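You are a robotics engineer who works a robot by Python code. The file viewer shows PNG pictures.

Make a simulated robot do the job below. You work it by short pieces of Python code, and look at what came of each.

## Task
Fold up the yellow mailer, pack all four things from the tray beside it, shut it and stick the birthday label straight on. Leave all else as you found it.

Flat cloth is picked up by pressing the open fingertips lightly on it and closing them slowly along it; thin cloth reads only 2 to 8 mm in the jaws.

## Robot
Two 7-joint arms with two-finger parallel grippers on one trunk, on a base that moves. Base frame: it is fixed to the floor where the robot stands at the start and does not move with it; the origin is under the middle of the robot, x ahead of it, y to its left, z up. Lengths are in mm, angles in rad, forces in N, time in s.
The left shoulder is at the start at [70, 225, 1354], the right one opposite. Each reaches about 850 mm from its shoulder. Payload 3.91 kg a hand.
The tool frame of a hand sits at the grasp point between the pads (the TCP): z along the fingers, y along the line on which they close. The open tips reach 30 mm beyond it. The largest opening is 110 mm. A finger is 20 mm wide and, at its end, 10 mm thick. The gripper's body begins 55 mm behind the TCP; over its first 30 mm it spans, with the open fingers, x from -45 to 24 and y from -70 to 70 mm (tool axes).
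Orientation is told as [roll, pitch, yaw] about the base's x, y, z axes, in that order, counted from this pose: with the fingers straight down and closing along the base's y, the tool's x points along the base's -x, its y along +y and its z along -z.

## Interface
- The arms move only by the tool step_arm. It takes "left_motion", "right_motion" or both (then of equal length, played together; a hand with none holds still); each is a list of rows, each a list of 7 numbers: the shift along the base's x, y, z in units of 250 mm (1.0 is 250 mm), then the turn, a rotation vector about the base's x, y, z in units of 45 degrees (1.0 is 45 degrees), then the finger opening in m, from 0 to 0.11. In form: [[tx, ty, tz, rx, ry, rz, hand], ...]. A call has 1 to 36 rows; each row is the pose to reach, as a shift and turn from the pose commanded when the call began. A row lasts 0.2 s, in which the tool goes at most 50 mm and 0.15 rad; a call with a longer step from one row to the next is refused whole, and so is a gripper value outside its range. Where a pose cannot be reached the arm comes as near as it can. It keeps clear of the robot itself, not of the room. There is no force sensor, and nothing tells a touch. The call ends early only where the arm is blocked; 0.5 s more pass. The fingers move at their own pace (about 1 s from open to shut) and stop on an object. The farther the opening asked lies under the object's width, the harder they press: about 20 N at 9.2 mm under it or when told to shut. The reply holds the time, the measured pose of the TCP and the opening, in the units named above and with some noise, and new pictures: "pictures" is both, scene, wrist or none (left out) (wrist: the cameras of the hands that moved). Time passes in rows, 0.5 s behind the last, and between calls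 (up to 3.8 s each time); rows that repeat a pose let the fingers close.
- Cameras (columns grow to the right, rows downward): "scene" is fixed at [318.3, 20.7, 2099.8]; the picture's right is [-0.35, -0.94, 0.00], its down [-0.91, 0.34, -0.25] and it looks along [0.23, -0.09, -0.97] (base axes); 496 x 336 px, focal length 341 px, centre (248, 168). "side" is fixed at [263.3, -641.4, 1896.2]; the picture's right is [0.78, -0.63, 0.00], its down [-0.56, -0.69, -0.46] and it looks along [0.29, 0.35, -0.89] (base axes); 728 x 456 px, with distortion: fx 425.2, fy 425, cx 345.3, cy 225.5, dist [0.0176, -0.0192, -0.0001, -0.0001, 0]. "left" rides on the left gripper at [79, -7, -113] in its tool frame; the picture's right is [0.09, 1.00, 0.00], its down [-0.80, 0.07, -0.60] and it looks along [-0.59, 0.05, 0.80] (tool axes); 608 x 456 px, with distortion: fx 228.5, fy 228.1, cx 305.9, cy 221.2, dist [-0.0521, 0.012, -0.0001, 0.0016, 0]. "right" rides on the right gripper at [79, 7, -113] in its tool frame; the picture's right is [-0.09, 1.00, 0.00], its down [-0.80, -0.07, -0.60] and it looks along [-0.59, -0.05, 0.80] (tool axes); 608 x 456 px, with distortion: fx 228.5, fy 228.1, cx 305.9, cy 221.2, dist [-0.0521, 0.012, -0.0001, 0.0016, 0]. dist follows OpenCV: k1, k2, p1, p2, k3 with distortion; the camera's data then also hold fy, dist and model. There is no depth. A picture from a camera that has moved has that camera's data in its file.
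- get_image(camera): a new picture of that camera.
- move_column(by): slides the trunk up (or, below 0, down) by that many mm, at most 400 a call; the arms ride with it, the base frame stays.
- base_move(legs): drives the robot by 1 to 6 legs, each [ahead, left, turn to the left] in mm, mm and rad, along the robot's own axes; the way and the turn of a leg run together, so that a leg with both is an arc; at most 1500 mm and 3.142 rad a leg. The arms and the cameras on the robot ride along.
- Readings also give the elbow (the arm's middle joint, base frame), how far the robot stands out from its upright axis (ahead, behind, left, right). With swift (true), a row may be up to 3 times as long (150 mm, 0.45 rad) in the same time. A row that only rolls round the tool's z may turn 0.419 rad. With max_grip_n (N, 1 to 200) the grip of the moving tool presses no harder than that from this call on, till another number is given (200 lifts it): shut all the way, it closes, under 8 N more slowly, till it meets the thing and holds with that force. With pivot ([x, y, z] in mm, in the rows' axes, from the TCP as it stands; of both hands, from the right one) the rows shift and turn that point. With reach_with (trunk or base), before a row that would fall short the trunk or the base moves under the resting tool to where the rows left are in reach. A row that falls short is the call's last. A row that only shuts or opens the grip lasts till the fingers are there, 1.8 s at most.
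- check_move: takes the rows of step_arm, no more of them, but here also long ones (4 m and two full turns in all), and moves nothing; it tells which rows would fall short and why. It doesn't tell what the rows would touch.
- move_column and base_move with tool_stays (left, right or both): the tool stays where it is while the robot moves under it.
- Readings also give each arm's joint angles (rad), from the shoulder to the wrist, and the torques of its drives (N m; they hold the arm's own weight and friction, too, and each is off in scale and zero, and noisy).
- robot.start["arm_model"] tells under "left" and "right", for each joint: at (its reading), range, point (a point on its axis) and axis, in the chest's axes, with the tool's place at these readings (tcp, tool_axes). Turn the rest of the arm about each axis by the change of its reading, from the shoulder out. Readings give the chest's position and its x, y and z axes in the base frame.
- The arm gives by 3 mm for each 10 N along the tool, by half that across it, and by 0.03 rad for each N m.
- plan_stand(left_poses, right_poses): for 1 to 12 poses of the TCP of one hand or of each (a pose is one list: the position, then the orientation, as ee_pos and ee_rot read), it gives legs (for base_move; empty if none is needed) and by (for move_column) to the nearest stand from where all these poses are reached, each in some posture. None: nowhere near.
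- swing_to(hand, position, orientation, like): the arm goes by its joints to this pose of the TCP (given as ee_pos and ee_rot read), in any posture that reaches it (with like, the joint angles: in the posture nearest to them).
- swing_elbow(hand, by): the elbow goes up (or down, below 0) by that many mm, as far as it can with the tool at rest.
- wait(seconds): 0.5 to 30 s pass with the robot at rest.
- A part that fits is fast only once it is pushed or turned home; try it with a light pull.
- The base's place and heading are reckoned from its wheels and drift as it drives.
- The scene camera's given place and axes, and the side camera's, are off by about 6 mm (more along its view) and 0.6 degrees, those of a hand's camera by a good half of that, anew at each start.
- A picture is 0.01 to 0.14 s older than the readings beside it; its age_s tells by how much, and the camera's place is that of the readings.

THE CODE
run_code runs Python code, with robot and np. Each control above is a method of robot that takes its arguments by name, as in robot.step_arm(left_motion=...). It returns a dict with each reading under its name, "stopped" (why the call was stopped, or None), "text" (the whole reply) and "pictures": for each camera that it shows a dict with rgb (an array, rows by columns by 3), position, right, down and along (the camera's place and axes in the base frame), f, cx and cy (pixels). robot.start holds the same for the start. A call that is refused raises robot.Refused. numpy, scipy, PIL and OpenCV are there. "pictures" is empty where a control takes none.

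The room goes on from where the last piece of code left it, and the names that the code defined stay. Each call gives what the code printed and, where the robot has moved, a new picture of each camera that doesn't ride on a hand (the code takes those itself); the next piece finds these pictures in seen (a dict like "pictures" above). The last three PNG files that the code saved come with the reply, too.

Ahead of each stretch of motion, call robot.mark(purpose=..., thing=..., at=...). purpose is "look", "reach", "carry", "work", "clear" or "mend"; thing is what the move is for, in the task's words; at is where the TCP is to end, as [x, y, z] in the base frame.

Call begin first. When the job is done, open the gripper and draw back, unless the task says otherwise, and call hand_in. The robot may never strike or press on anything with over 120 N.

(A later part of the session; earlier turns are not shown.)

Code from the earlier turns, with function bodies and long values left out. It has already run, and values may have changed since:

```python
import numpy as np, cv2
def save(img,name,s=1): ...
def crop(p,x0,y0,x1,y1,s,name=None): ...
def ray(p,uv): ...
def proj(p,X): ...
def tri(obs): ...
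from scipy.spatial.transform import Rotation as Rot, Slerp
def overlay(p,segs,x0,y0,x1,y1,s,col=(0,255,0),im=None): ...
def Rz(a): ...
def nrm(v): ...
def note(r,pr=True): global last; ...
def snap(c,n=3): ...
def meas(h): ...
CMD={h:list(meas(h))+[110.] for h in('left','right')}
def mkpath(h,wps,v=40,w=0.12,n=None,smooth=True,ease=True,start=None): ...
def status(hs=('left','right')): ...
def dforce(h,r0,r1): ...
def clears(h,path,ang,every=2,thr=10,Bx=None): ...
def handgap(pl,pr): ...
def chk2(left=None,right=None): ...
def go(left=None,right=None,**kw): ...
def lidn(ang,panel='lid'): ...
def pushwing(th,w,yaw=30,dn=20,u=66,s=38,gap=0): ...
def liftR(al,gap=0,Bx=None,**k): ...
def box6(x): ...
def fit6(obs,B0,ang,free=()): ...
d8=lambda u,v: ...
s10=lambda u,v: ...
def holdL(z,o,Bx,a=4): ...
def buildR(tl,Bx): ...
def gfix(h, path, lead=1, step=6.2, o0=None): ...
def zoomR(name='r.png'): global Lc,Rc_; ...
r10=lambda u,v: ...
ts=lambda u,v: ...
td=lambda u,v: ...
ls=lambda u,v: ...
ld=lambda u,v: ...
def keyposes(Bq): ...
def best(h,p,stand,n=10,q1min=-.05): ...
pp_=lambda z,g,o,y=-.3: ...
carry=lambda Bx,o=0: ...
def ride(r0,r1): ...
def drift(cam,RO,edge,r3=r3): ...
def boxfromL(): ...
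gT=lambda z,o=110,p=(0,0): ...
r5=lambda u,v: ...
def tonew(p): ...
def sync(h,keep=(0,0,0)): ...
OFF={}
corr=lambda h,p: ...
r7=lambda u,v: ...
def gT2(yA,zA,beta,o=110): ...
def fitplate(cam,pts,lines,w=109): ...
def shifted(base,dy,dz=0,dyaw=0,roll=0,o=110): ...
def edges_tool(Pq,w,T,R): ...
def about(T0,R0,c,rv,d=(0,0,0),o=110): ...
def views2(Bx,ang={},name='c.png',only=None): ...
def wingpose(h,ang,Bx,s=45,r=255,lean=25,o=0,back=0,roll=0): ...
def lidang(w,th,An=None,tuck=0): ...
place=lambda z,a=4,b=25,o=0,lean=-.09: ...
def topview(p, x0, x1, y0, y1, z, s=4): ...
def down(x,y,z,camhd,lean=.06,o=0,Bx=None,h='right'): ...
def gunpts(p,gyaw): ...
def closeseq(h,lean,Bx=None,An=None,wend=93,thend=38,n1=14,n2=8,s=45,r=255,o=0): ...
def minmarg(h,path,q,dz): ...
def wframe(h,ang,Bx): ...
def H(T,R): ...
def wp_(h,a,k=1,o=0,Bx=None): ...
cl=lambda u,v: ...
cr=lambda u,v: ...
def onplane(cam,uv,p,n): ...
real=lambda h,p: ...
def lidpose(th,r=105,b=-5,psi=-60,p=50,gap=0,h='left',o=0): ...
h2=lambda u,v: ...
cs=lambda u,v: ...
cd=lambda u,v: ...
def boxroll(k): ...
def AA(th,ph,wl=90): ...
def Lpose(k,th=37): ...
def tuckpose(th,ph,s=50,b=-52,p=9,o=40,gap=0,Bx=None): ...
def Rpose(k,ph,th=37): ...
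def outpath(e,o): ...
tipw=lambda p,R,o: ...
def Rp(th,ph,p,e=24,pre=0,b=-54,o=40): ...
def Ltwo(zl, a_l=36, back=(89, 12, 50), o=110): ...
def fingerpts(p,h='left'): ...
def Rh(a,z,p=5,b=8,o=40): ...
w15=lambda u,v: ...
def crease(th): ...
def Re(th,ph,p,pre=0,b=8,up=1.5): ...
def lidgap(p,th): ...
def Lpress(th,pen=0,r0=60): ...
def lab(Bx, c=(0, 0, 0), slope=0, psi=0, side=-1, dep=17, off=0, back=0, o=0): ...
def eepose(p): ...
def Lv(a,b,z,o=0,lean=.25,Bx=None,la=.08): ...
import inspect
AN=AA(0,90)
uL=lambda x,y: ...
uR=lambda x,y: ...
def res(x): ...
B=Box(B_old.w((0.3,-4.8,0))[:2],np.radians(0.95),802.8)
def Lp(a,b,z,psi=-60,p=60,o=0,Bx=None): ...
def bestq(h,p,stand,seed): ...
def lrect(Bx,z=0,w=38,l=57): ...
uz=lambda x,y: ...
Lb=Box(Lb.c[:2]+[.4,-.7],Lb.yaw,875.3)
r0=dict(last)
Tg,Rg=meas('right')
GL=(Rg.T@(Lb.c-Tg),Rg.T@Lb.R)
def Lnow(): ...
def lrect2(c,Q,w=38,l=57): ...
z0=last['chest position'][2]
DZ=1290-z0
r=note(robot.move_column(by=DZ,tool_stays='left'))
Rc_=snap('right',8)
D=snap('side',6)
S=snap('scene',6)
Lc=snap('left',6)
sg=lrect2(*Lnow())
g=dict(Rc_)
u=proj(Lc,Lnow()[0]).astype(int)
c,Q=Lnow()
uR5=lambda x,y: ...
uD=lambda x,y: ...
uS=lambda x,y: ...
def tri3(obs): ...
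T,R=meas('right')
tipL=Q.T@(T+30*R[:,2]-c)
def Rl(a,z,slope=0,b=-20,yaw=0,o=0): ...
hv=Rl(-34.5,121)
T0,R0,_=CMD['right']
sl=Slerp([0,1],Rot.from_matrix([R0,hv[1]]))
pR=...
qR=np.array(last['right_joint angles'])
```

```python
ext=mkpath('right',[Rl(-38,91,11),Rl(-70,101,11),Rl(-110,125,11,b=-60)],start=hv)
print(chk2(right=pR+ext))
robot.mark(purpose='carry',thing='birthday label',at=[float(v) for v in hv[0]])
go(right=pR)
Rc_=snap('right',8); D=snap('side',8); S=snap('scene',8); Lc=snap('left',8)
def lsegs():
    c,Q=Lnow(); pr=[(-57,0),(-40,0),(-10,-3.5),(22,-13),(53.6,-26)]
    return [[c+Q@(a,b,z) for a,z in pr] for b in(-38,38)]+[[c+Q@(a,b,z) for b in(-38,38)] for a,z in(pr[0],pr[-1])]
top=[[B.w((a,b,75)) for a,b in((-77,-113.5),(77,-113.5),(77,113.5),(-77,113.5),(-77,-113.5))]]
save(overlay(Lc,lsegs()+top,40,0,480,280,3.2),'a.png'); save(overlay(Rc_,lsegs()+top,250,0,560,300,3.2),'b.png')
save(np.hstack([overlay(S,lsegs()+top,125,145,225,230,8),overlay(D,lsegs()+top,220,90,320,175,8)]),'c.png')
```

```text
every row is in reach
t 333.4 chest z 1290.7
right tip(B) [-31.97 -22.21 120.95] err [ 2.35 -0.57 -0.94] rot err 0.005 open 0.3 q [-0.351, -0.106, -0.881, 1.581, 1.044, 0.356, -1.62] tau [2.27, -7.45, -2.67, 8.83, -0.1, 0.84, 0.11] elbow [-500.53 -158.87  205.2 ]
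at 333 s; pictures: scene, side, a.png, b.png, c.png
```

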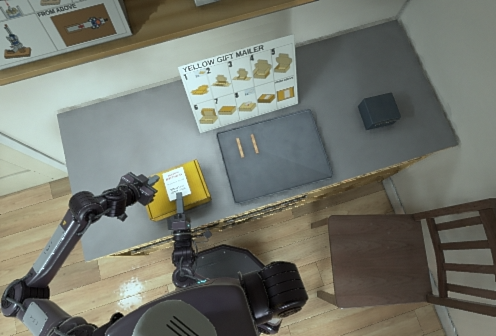

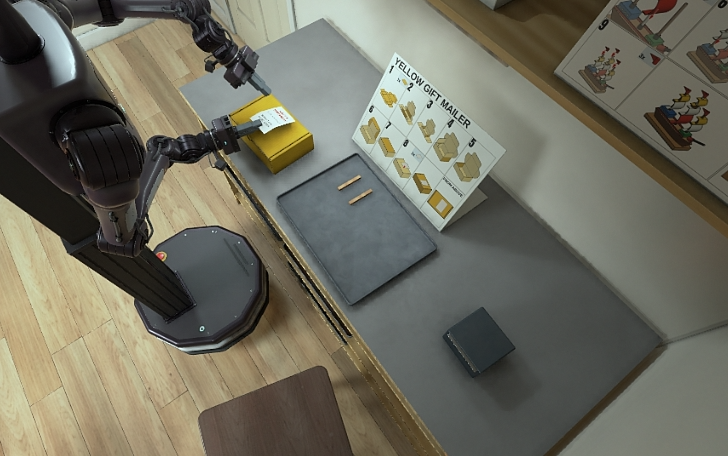

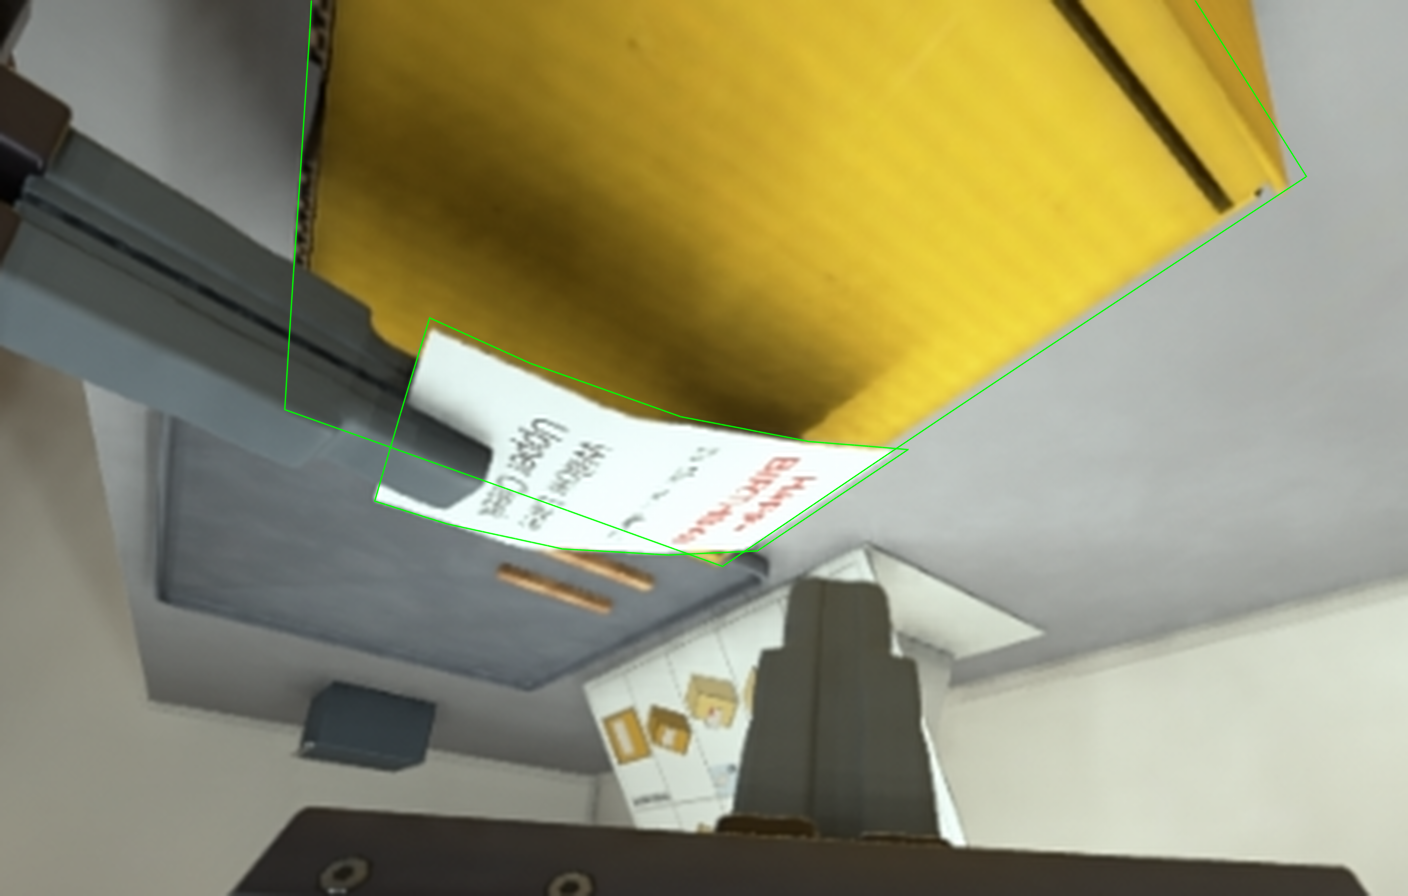

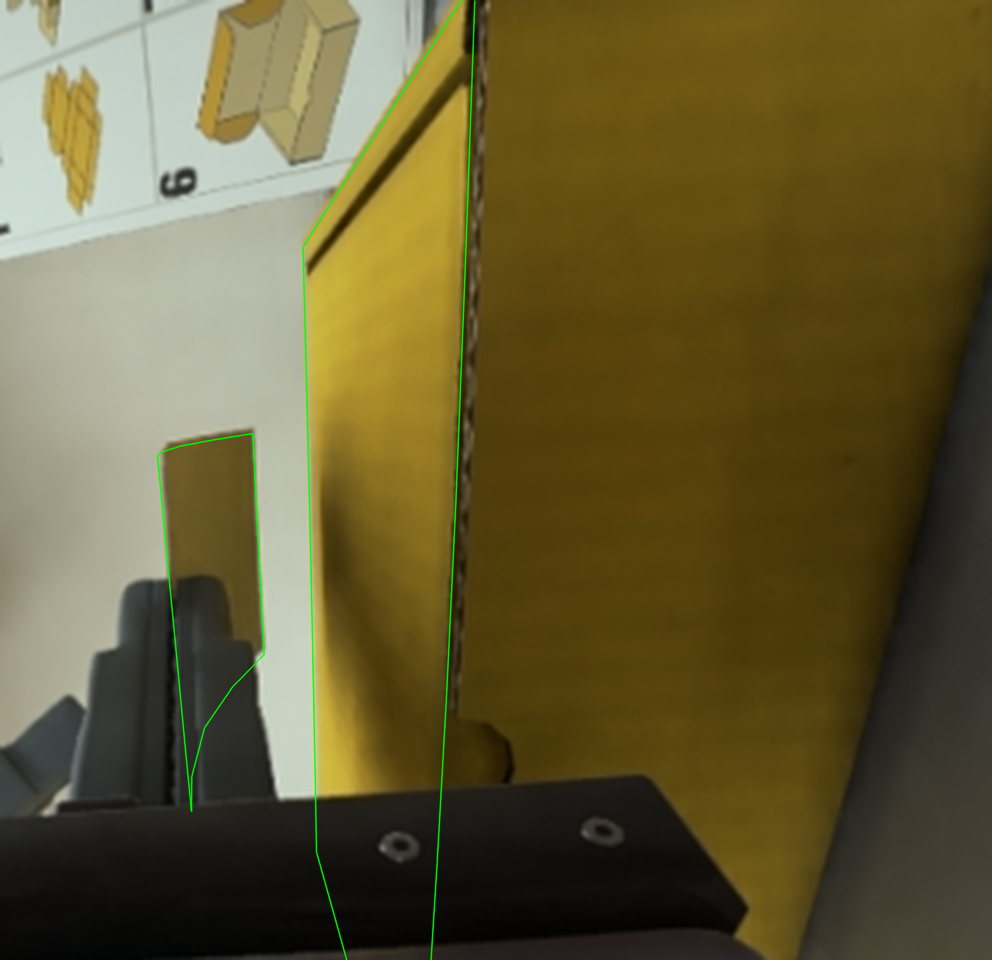

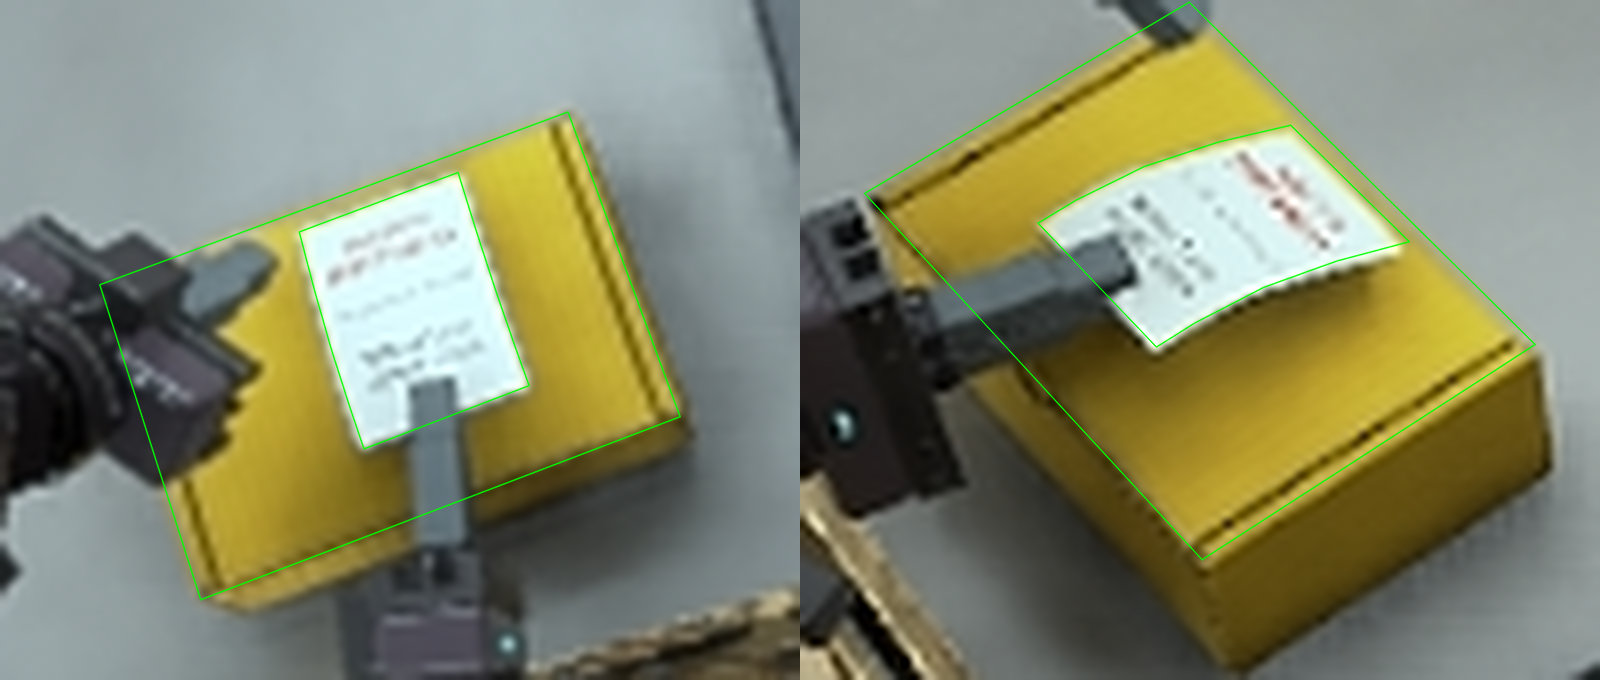

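```python
from scipy.ndimage import map_coordinates,gaussian_filter1d
def edge(p,pts,ch,sign,rad=3.5,n=30,nd=None):
    # pts: polyline in world; finds the edge along it; gives points in B on the polyline's height
    pts=np.array(pts,float); s=np.r_[0,np.cumsum(np.linalg.norm(np.diff(pts,axis=0),axis=1))]; u=np.linspace(0,s[-1],n)
    X=np.array([np.interp(u,s,pts[:,j]) for j in range(3)]).T; uv=proj(p,X); t=np.gradient(uv,axis=0); t/=np.linalg.norm(t,axis=1)[:,None]; nn=np.c_[-t[:,1],t[:,0]]
    o=proj(p,X+np.array(nd))-uv; nn*=np.sign((o*nn).sum(1))[:,None]
    im=p['rgb'].astype(float)@np.array(ch,float); k=np.arange(-rad,rad+.01,.125); out=[]
    for x,q,d in zip(X,uv,nn):
        if not(4<q[0]<im.shape[1]-4 and 4<q[1]<im.shape[0]-4): continue
        pr=map_coordinates(im,[q[1]+k*d[1],q[0]+k*d[0]],order=3); g=sign*gaussian_filter1d(pr,4,order=1); i=g.argmax()
        if 1<i<len(k)-2: out.append(B.l(onplane(p,q+k[i]*d,x,np.array([0,0,1.]))))
    return np.array(out)
def ang(P,along):
    i,j=(0,1) if along=='a' else (1,0); w=np.ones(len(P))
    for _ in range(6):
        c=np.polyfit(P[:,i],P[:,j],1,w=w); r=P[:,j]-np.polyval(c,P[:,i]); w=1/np.sqrt(1+(r/.4)**2)
    return 'yaw %.2f pos %.1f rms %.2f n %d'%(np.degrees(np.arctan(c[0]))*(1 if along=='a' else -1),np.median(P[:,j]),np.sqrt(np.median(r**2)),len(P))
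c,Q=Lnow(); prf=[(-52,0),(-40,0),(-10,-3.5),(22,-13),(48,-23.5)]; ea,eb=B.R[:,0],B.R[:,1]; Y=(1,1,-2); BL=(0,0,1)
for nm,p in(('scene',S),('side',D),('left',Lc),('right',Rc_)):
    print(nm)
    for t,f in(('box back',lambda:ang(edge(p,[B.w((76,b,75)) for b in((-100,15) if nm=='scene' else (-100,100) if nm!='left' else (-15,95))],Y,-1,nd=ea,rad=3.5 if nm!='right' else 2.5),'b')),
               ('box front',lambda:ang(edge(p,[B.w((-75,b,74)) for b in(-100,100)],(1,1,0),1,nd=ea,n=60),'b')),
               ('box right',lambda:ang(edge(p,[B.w((a,-103,75)) for a in(-68,68)],(1,1,0),-1,nd=-eb,rad=2),'a')),
               ('box left',lambda:ang(edge(p,[B.w((a,102,75)) for a in(-68,68)],(1,1,0),-1,nd=eb,rad=3 if nm!='left' else 8),'a')),
               ('lab far',lambda:ang(edge(p,[c+Q@(53.6,b,-26) for b in(-33,33)],BL,-1,nd=ea),'b')),
               ('lab L',lambda:ang(edge(p,[c+Q@(a,38,z) for a,z in prf],BL,-1,nd=eb),'a')),
               ('lab R',lambda:ang(edge(p,[c+Q@(a,-38,z) for a,z in prf],BL,-1,nd=-eb),'a'))):
        try: print('  ',t,f())
        except Exception as e: pass
print('label model yaw',np.degrees(np.arctan2(*(B.R.T@Q)[[1,0],0])),B.l(c))
```

```text
scene
   box back yaw -1.53 pos 77.4 rms 0.53 n 30
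   box front yaw -0.95 pos -73.6 rms 0.66 n 59
   box right yaw -0.24 pos -101.6 rms 0.26 n 30
   box left yaw -0.29 pos 101.1 rms 1.20 n 30
   lab far yaw -0.20 pos 61.7 rms 0.36 n 30
   lab L yaw -0.74 pos 19.1 rms 0.36 n 30
   lab R yaw -0.31 pos -59.2 rms 0.32 n 30
side
   box back yaw -0.24 pos 74.7 rms 0.33 n 30
   box front yaw -0.36 pos -76.2 rms 0.80 n 60
   box right yaw -0.15 pos -103.9 rms 0.21 n 30
   box left yaw -0.45 pos 98.0 rms 0.26 n 30
   lab far yaw -0.58 pos 59.2 rms 0.11 n 30
   lab L yaw -1.45 pos 16.8 rms 0.41 n 30
   lab R yaw -1.63 pos -60.8 rms 0.41 n 30
left
   box back yaw -0.53 pos 74.0 rms 0.05 n 30
   box front yaw -0.62 pos -74.2 rms 0.66 n 34
   box right yaw 0.83 pos -103.3 rms 3.16 n 20
   box left yaw -0.39 pos 98.6 rms 0.03 n 10
   lab far yaw -0.44 pos 59.5 rms 0.14 n 30
   lab L yaw 1.98 pos 15.9 rms 0.25 n 30
   lab R yaw 2.15 pos -57.7 rms 0.69 n 30
right
   box back yaw 0.47 pos 71.9 rms 0.71 n 30
   box front yaw 0.59 pos -73.2 rms 0.36 n 59
   box right yaw -0.03 pos -103.7 rms 0.05 n 30
   box left yaw 0.98 pos 99.5 rms 4.98 n 29
   lab far yaw 0.05 pos 63.5 rms 1.84 n 30
   lab L yaw 21.62 pos 22.3 rms 11.83 n 30
   lab R yaw -1.31 pos -56.1 rms 0.41 n 15
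label model yaw 0.1858043348115272 [  8.11 -20.25 121.06]
at 333 s; pictures: none, as the robot has not moved
```

```python
sync('right'); sync('left'); print(OFF)
y0=0.15
pR=mkpath('right',[Rl(-34.7,108,0,b=-20.8,yaw=y0),Rl(-34.9,101,0,b=-20.8,yaw=y0),Rl(-37.4,94,4,b=-20.8,yaw=y0),Rl(-38.6,90,10,b=-20.8,yaw=y0)],v=5,w=.04)
pL=mkpath('left',[Lp(40,-12,118,-55,52),Lp(42,-21,92,-55,52)],n=len(pR))
print(len(pR),chk2(pL,pR),min(handgap(real('left',a),real('right',b)) for a,b in zip(pL,pR)))
clears('right',[real('right',p) for p in pR],AN,every=2,thr=10); clears('left',[real('left',p) for p in pL],AN,every=2,thr=15)
robot.mark(purpose='carry',thing='birthday label',at=[float(v) for v in pR[-1][0]])
go(left=pL,right=pR)
Rc_=snap('right',8); D=snap('side',8); S=snap('scene',8); Lc=snap('left',8)
goal=[[B.w((a,b,75.3)) for a,b in((-57,-60),(57,-60),(57,16),(-57,16),(-57,-60))]]
save(overlay(Lc,goal+top,40,0,520,280,3),'a.png'); save(overlay(Rc_,goal,250,40,450,280,4),'b.png')
save(np.hstack([overlay(S,goal+top,125,145,225,230,8),overlay(D,goal+top,220,90,320,175,8)]),'c.png')
```

```text
{'right': array([ 2.36, -0.53, -0.94]), 'left': array([ 1.65, -0.55, -5.75])}
10 every row is in reach 43.89478531857899
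right 6 [-37.66 -22.73  93.21] {'fin+:F': 8, 'fin+:lid': 6, 'fin+:tuck': 6}
right 8 [-38.42 -22.73  90.78] {'fin+:F': 7, 'fin+:lid': 6, 'fin+:tuck': 6}
right 9 [-38.6  -22.73  90.  ] {'fin+:F': 7, 'fin+:lid': 6, 'fin+:tuck': 6}
t 336.2 chest z 1290.7
left tip(B) [ 42.41 -23.4   98.56] err [ 2.11 -2.98 -5.31] rot err 0.007 open 0.0 q [0.724, 0.616, -1.045, 1.777, -0.871, -0.569, 1.203] tau [19.69, 1.19, 6.91, 3.64, 0.94, -0.11, 0.01] elbow [-200.55  380.53  303.7 ]
right tip(B) [-40.43 -21.44  90.99] err [0.51 0.73 0.  ] rot err 0.002 open 0.3 q [-0.386, -0.112, -0.873, 1.616, 1.035, 0.208, -1.693] tau [1.83, -7.08, -3.22, 8.62, -0.03, 0.9, 0.09] elbow [-510.72 -158.    206.4 ]
at 336 s; pictures: scene, side, a.png, b.png, c.png
```

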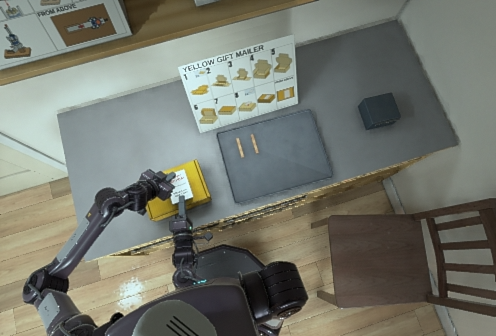

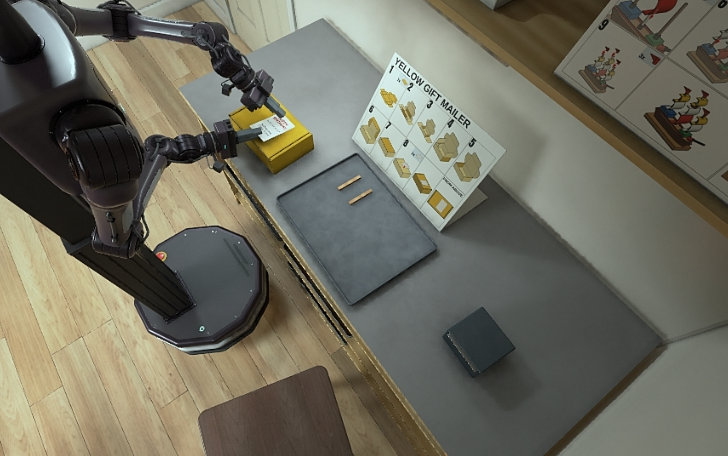

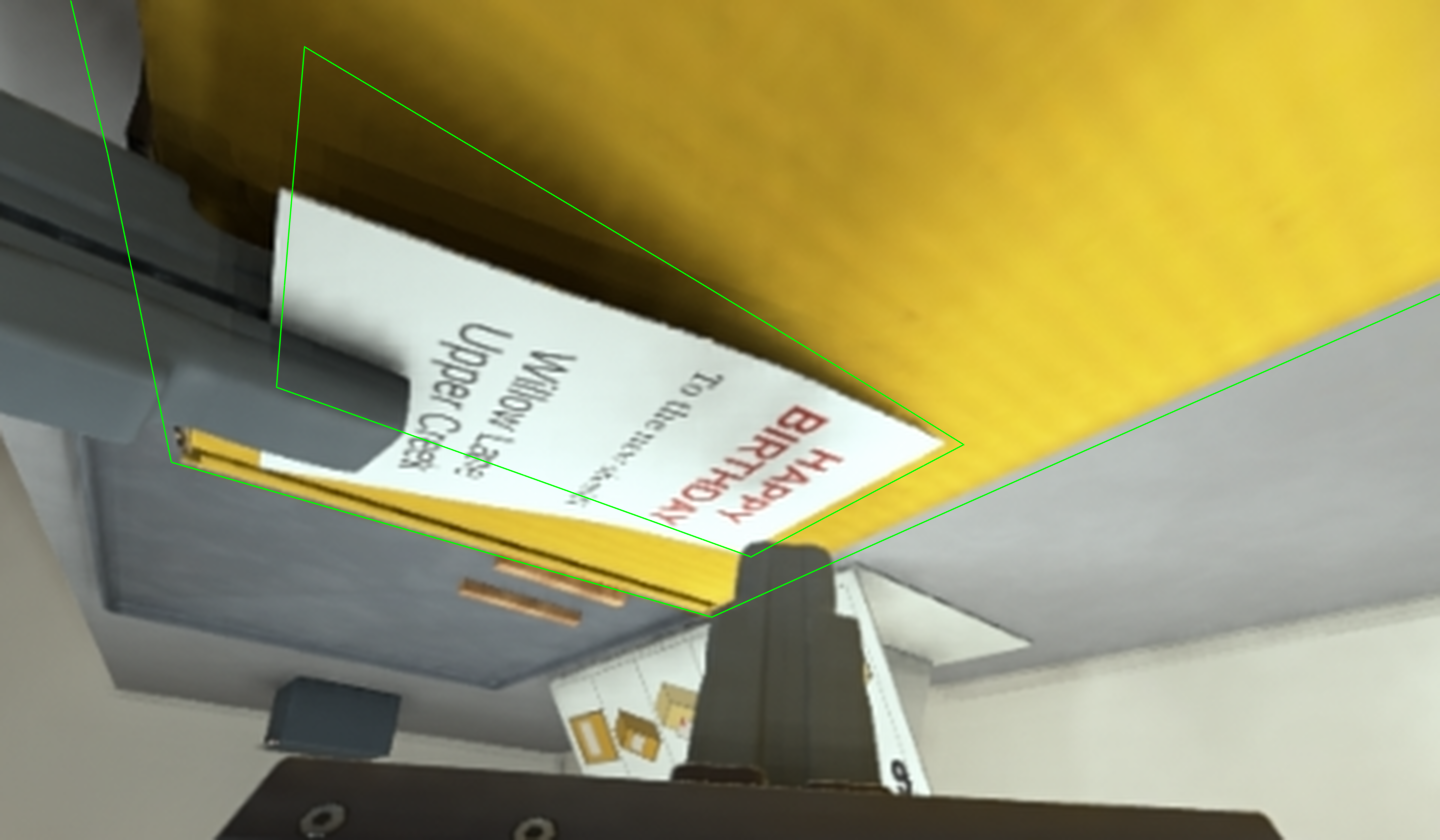

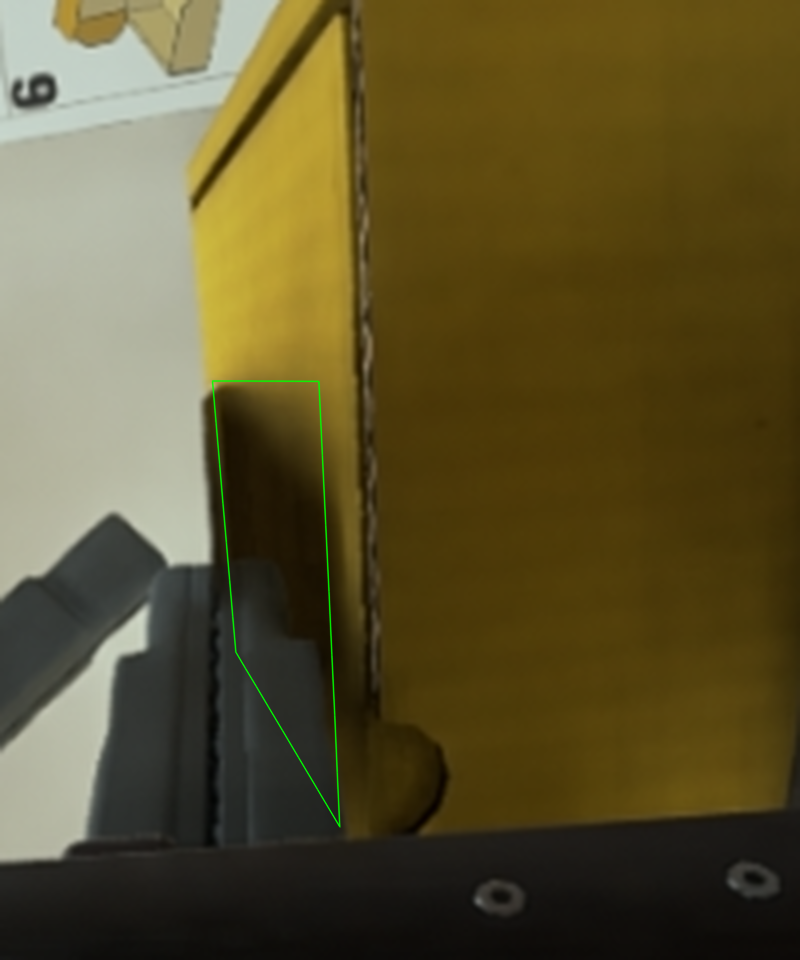

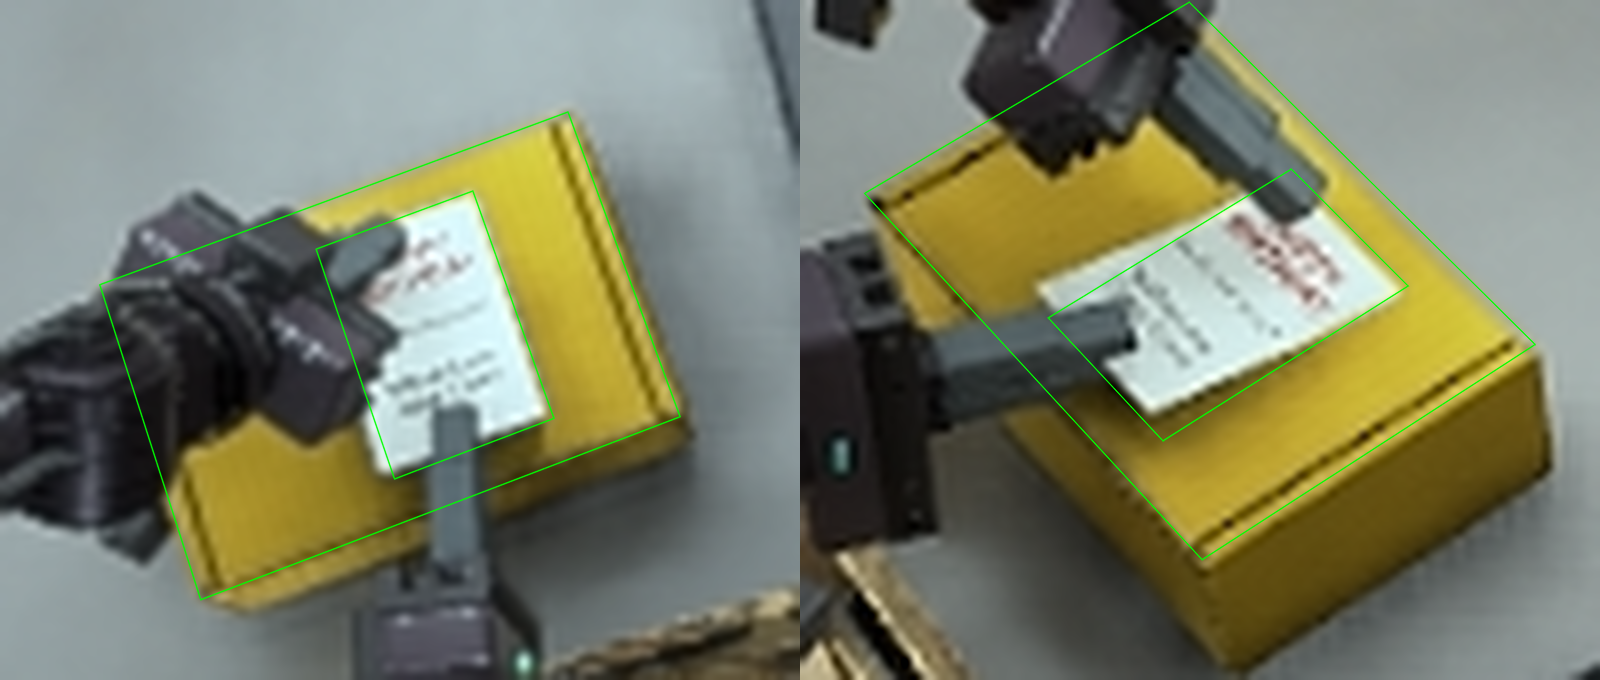

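```python
print('back',ang(edge(Lc,[B.w((74,b,75)) for b in(-5,70)],Y,-1,nd=ea),'b'))
print('far',ang(edge(Lc,[B.w((53.5,b,75.3)) for b in(-30,13)],BL,-1,nd=ea),'b'))
print('side back',ang(edge(D,[B.w((75,b,75)) for b in(-100,-15)],Y,-1,nd=ea),'b'),'| far',ang(edge(D,[B.w((54,b,75.3)) for b in(-56,-12)],BL,-1,nd=ea),'b'))
print('scene R',ang(edge(S,[B.w((a,-59,z)) for a,z in((-52,93),(10,82),(50,75.5))],BL,-1,nd=-eb),'a'))
c,Q=Lnow(); print(np.degrees(np.arctan2(*(B.R.T@Q)[[1,0],0])),B.l(c))
```

```text
back yaw -0.41 pos 73.2 rms 0.04 n 30
far yaw -0.38 pos 54.0 rms 0.06 n 30
side back yaw -0.29 pos 73.8 rms 0.09 n 30 | far yaw -0.74 pos 54.0 rms 0.09 n 30
scene R yaw -0.46 pos -59.9 rms 0.29 n 30
0.13509590486193163 [ -0.92 -19.52  84.24]
at 336 s; pictures: none, as the robot has not moved
```

```python
sync('left')
pL=mkpath('left',[Lp(41,-21.5,80,-55,52),Lp(41,-21.5,71.5,-55,52)],n=5)
robot.mark(purpose='work',thing='birthday label',at=[float(v) for v in pL[-1][0]])
r0=dict(last); go(left=pL); print(dforce('left',r0,last))
def lowL():
    T,R=meas('left'); o=last['left_opening']/2+10; P=B.l(T+np.array([(x,y,30) for x in(-10,10) for y in(-o,o)])@R.T); return P[np.argsort(P[:,2])[:2]].round(1)
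print(lowL())
Rc_=snap('right',6); Lc=snap('left',6)
save(overlay(Lc,goal+top,40,0,520,280,3),'a.png'); save(overlay(Rc_,goal,250,40,450,280,4),'b.png')
```

```text
t 337.4 chest z 1290.9
left tip(B) [ 40.6  -20.11  80.18] err [ 1.71 -1.57 -2.79] rot err 0.007 open 0.0 q [0.695, 0.623, -1.065, 1.752, -0.803, -0.559, 1.143] tau [15.35, 0.23, 5.01, 2.96, 0.64, -0.06, -0.02] elbow [-206.15  386.42  297.3 ]
[ 1.27 -4.21 -7.15]
[[ 27.9 -19.3  74. ]
 [ 44.4  -7.9  74.1]]
at 337 s; pictures: scene, side, a.png, b.png
```

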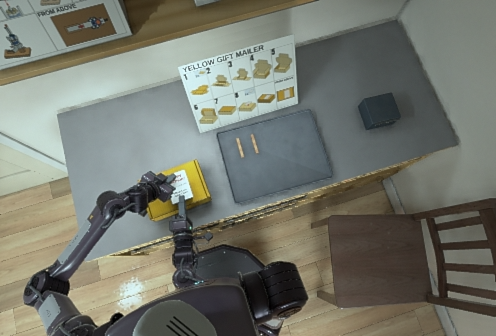

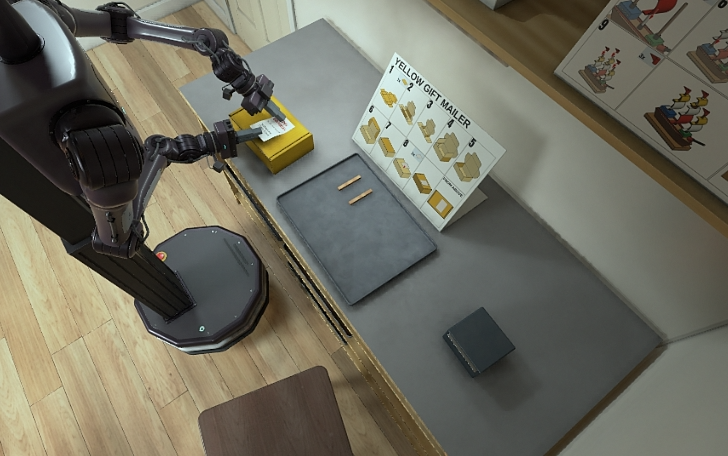

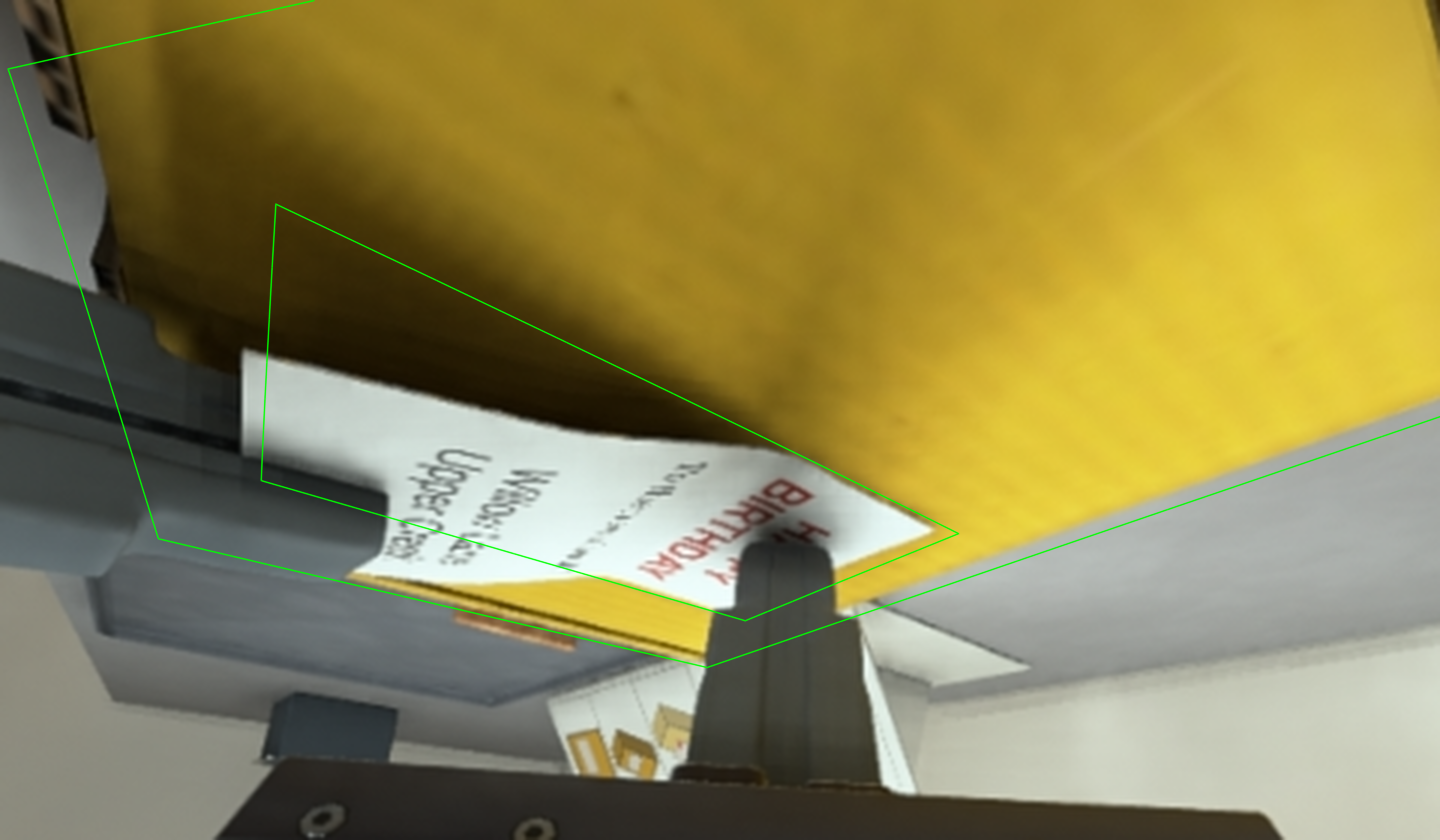

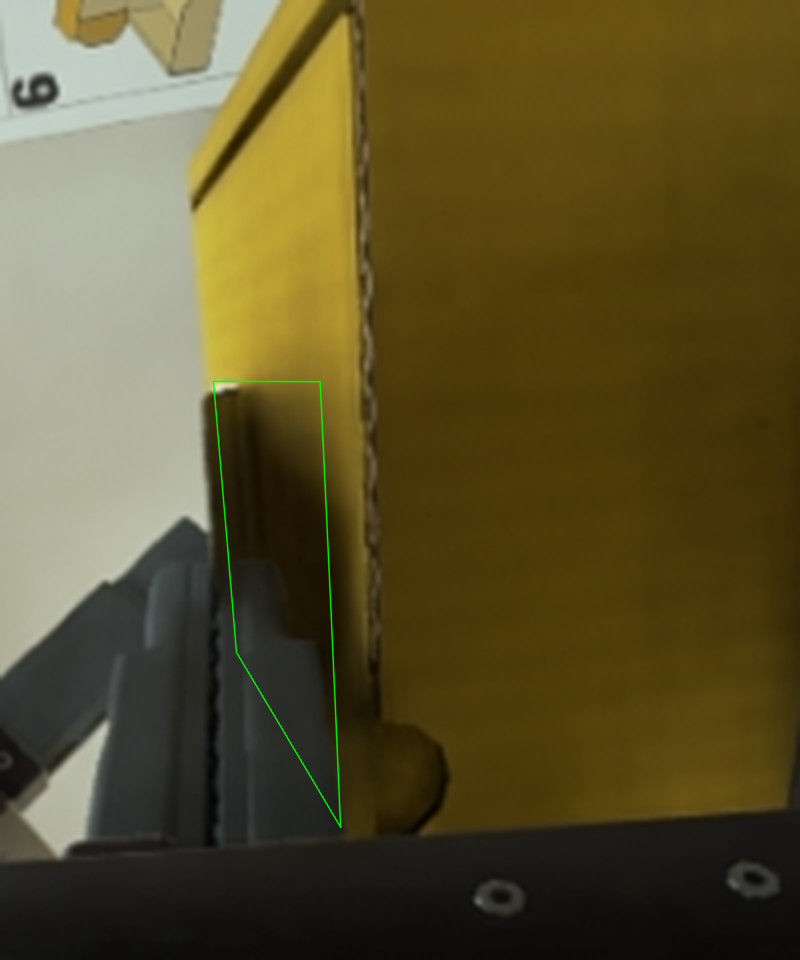

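```python
T,R,o=CMD['right']; T1=T+[0,0,2.]
away=Rl(-135,128,10,b=-75,o=7)
pR=[(T1,R,0),(T1,R,7)]+mkpath('right',[(T1-R[:,2]*14+[0,0,-1],R,7),(T1-R[:,2]*42,R,7),away],v=16,start=(T1,R,7))
print(len(pR),chk2(right=pR)); clears('right',[real('right',p) for p in pR],AN,every=1,thr=5)
robot.mark(purpose='clear',thing='birthday label',at=[float(v) for v in away[0]])
go(right=pR)
Rc_=snap('right',6); Lc=snap('left',6); D=snap('side',6); S=snap('scene',6)
save(overlay(Lc,goal+top,40,0,520,280,3),'a.png'); save(crop(Rc_,240,100,440,280,5),'b.png')
save(np.hstack([overlay(S,goal,125,145,225,230,8),overlay(D,goal,220,90,320,175,8)]),'c.png')
```

```text
12 every row is in reach
right 1 [-38.6  -22.73  92.  ] {'fin+:lid': 4, 'fin+:tuck': 4}
t 340.4 chest z 1289.6
right tip(B) [-137.97  -75.48  128.01] err [-0.66  0.69 -1.01] rot err 0.005 open 6.4 q [-0.637, 0.154, -0.977, 1.976, 1.126, 0.267, -1.721] tau [-2.25, -3.9, -2.89, 8.41, -0.09, 0.82, 0.05] elbow [-587.52 -230.04  240.6 ]
at 340 s; pictures: scene, side, a.png, b.png, c.png
```

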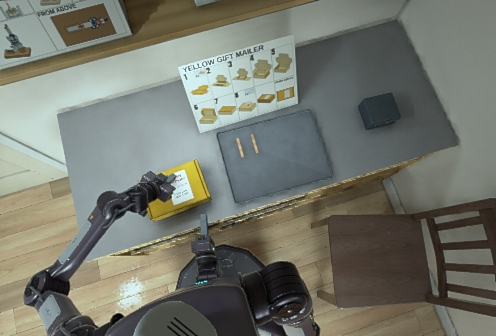

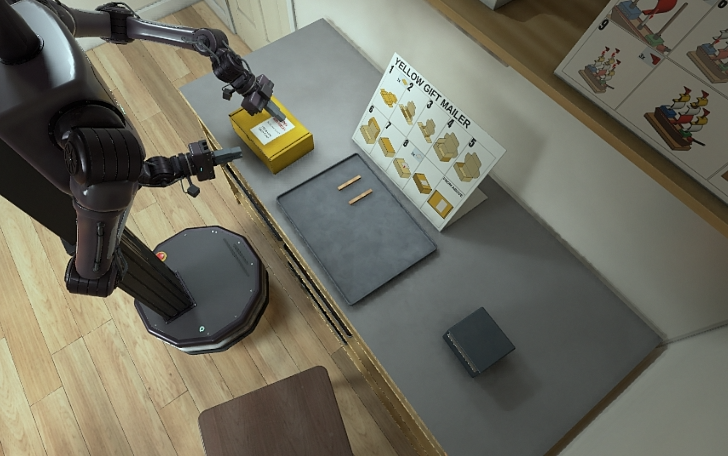

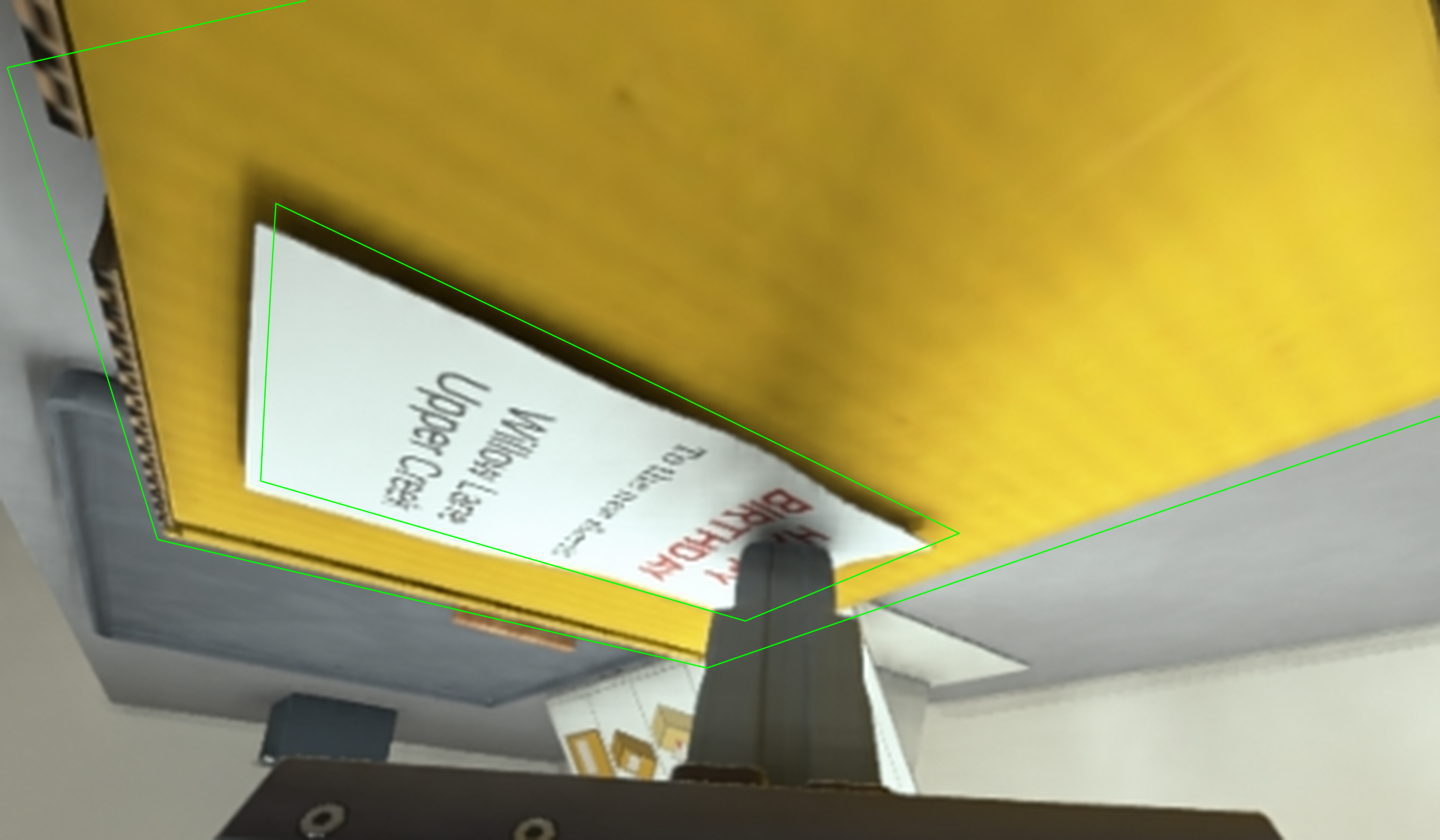

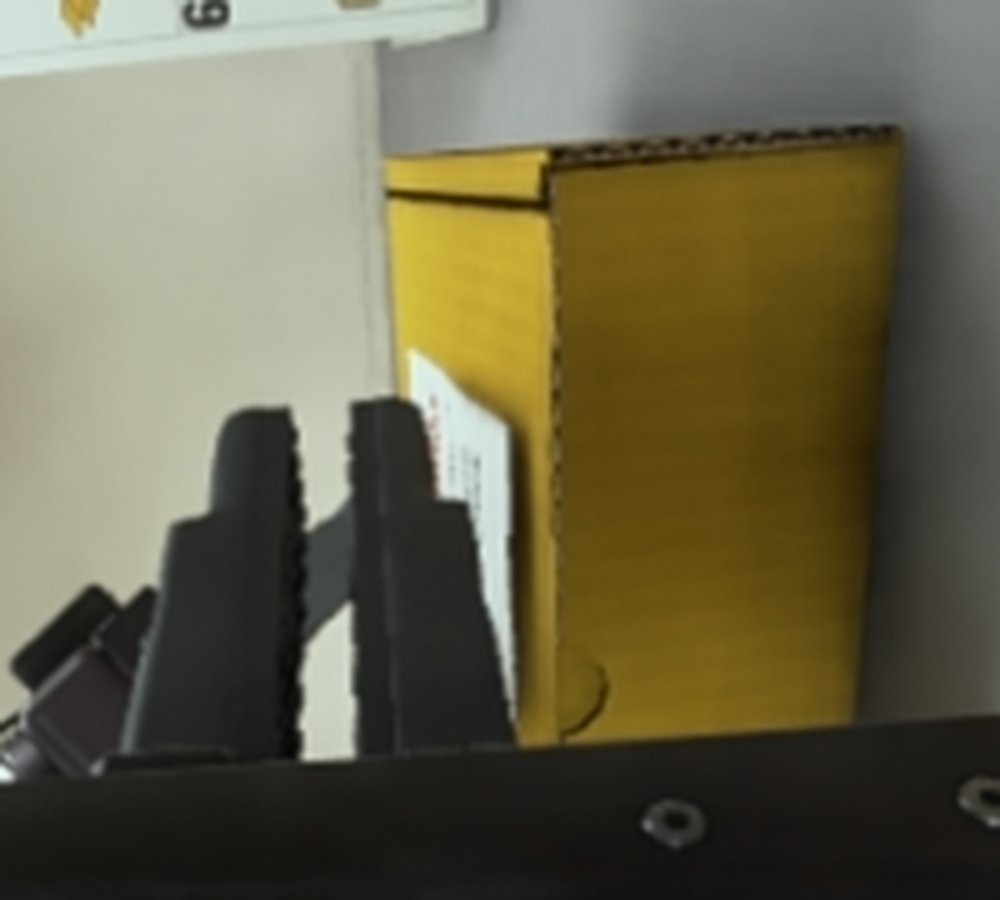

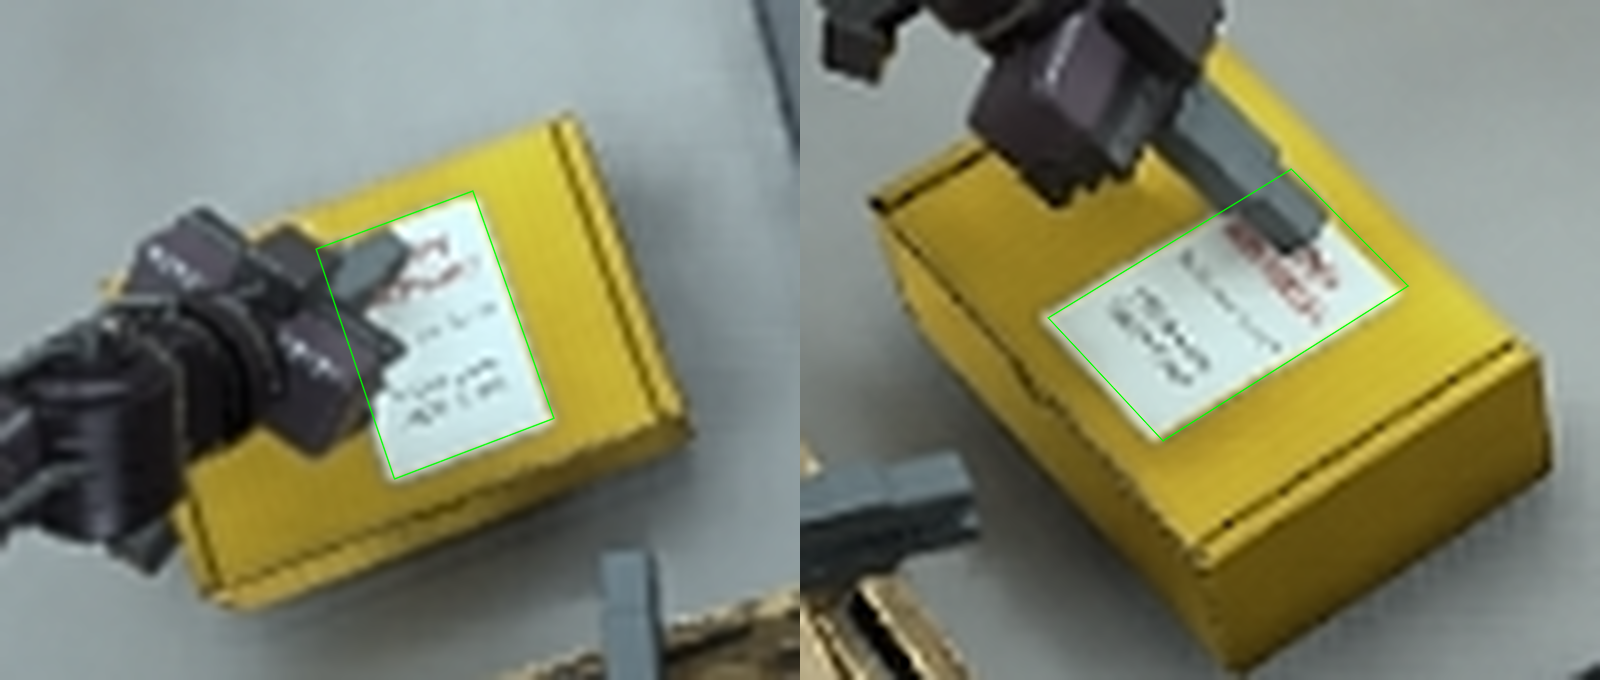

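```python
def dab(a0,a1,b0=-29,b1=-29,z=71):
    f=lambda a,b,z_:Lp(a,b,z_,-55,52)
    return [f(a0,b0,80),f((a0+a1)/2,(b0+b1)/2,85),f(a1,b1,81),f(a1,b1,z+2),f(a1,b1,z)]
pL=dab(41,17,b0=-21.5)
robot.mark(purpose='work',thing='birthday label',at=[float(v) for v in pL[-1][0]])
go(left=pL); print(dforce('left',r0,last),lowL())
Rc_=snap('right',6); Lc=snap('left',6)
save(overlay(Lc,goal+top,40,0,560,280,2.8),'a.png'); save(crop(Rc_,300,140,380,260,8),'b.png')
```

```text
t 341.6 chest z 1289.7
left tip(B) [ 16.87 -30.1   81.2 ] err [ 1.98 -4.1  -1.25] rot err 0.006 open 0.0 q [0.66, 0.627, -1.079, 1.815, -0.784, -0.611, 1.159] tau [13.89, 0.59, 4.5, 3.53, 0.49, -0.07, -0.06] elbow [-211.57  385.41  291.7 ]
[-0.18 -3.71 -7.05] [[  4.2 -29.3  75. ]
 [ 20.6 -17.9  75.1]]
at 342 s; pictures: scene, side, a.png, b.png
```

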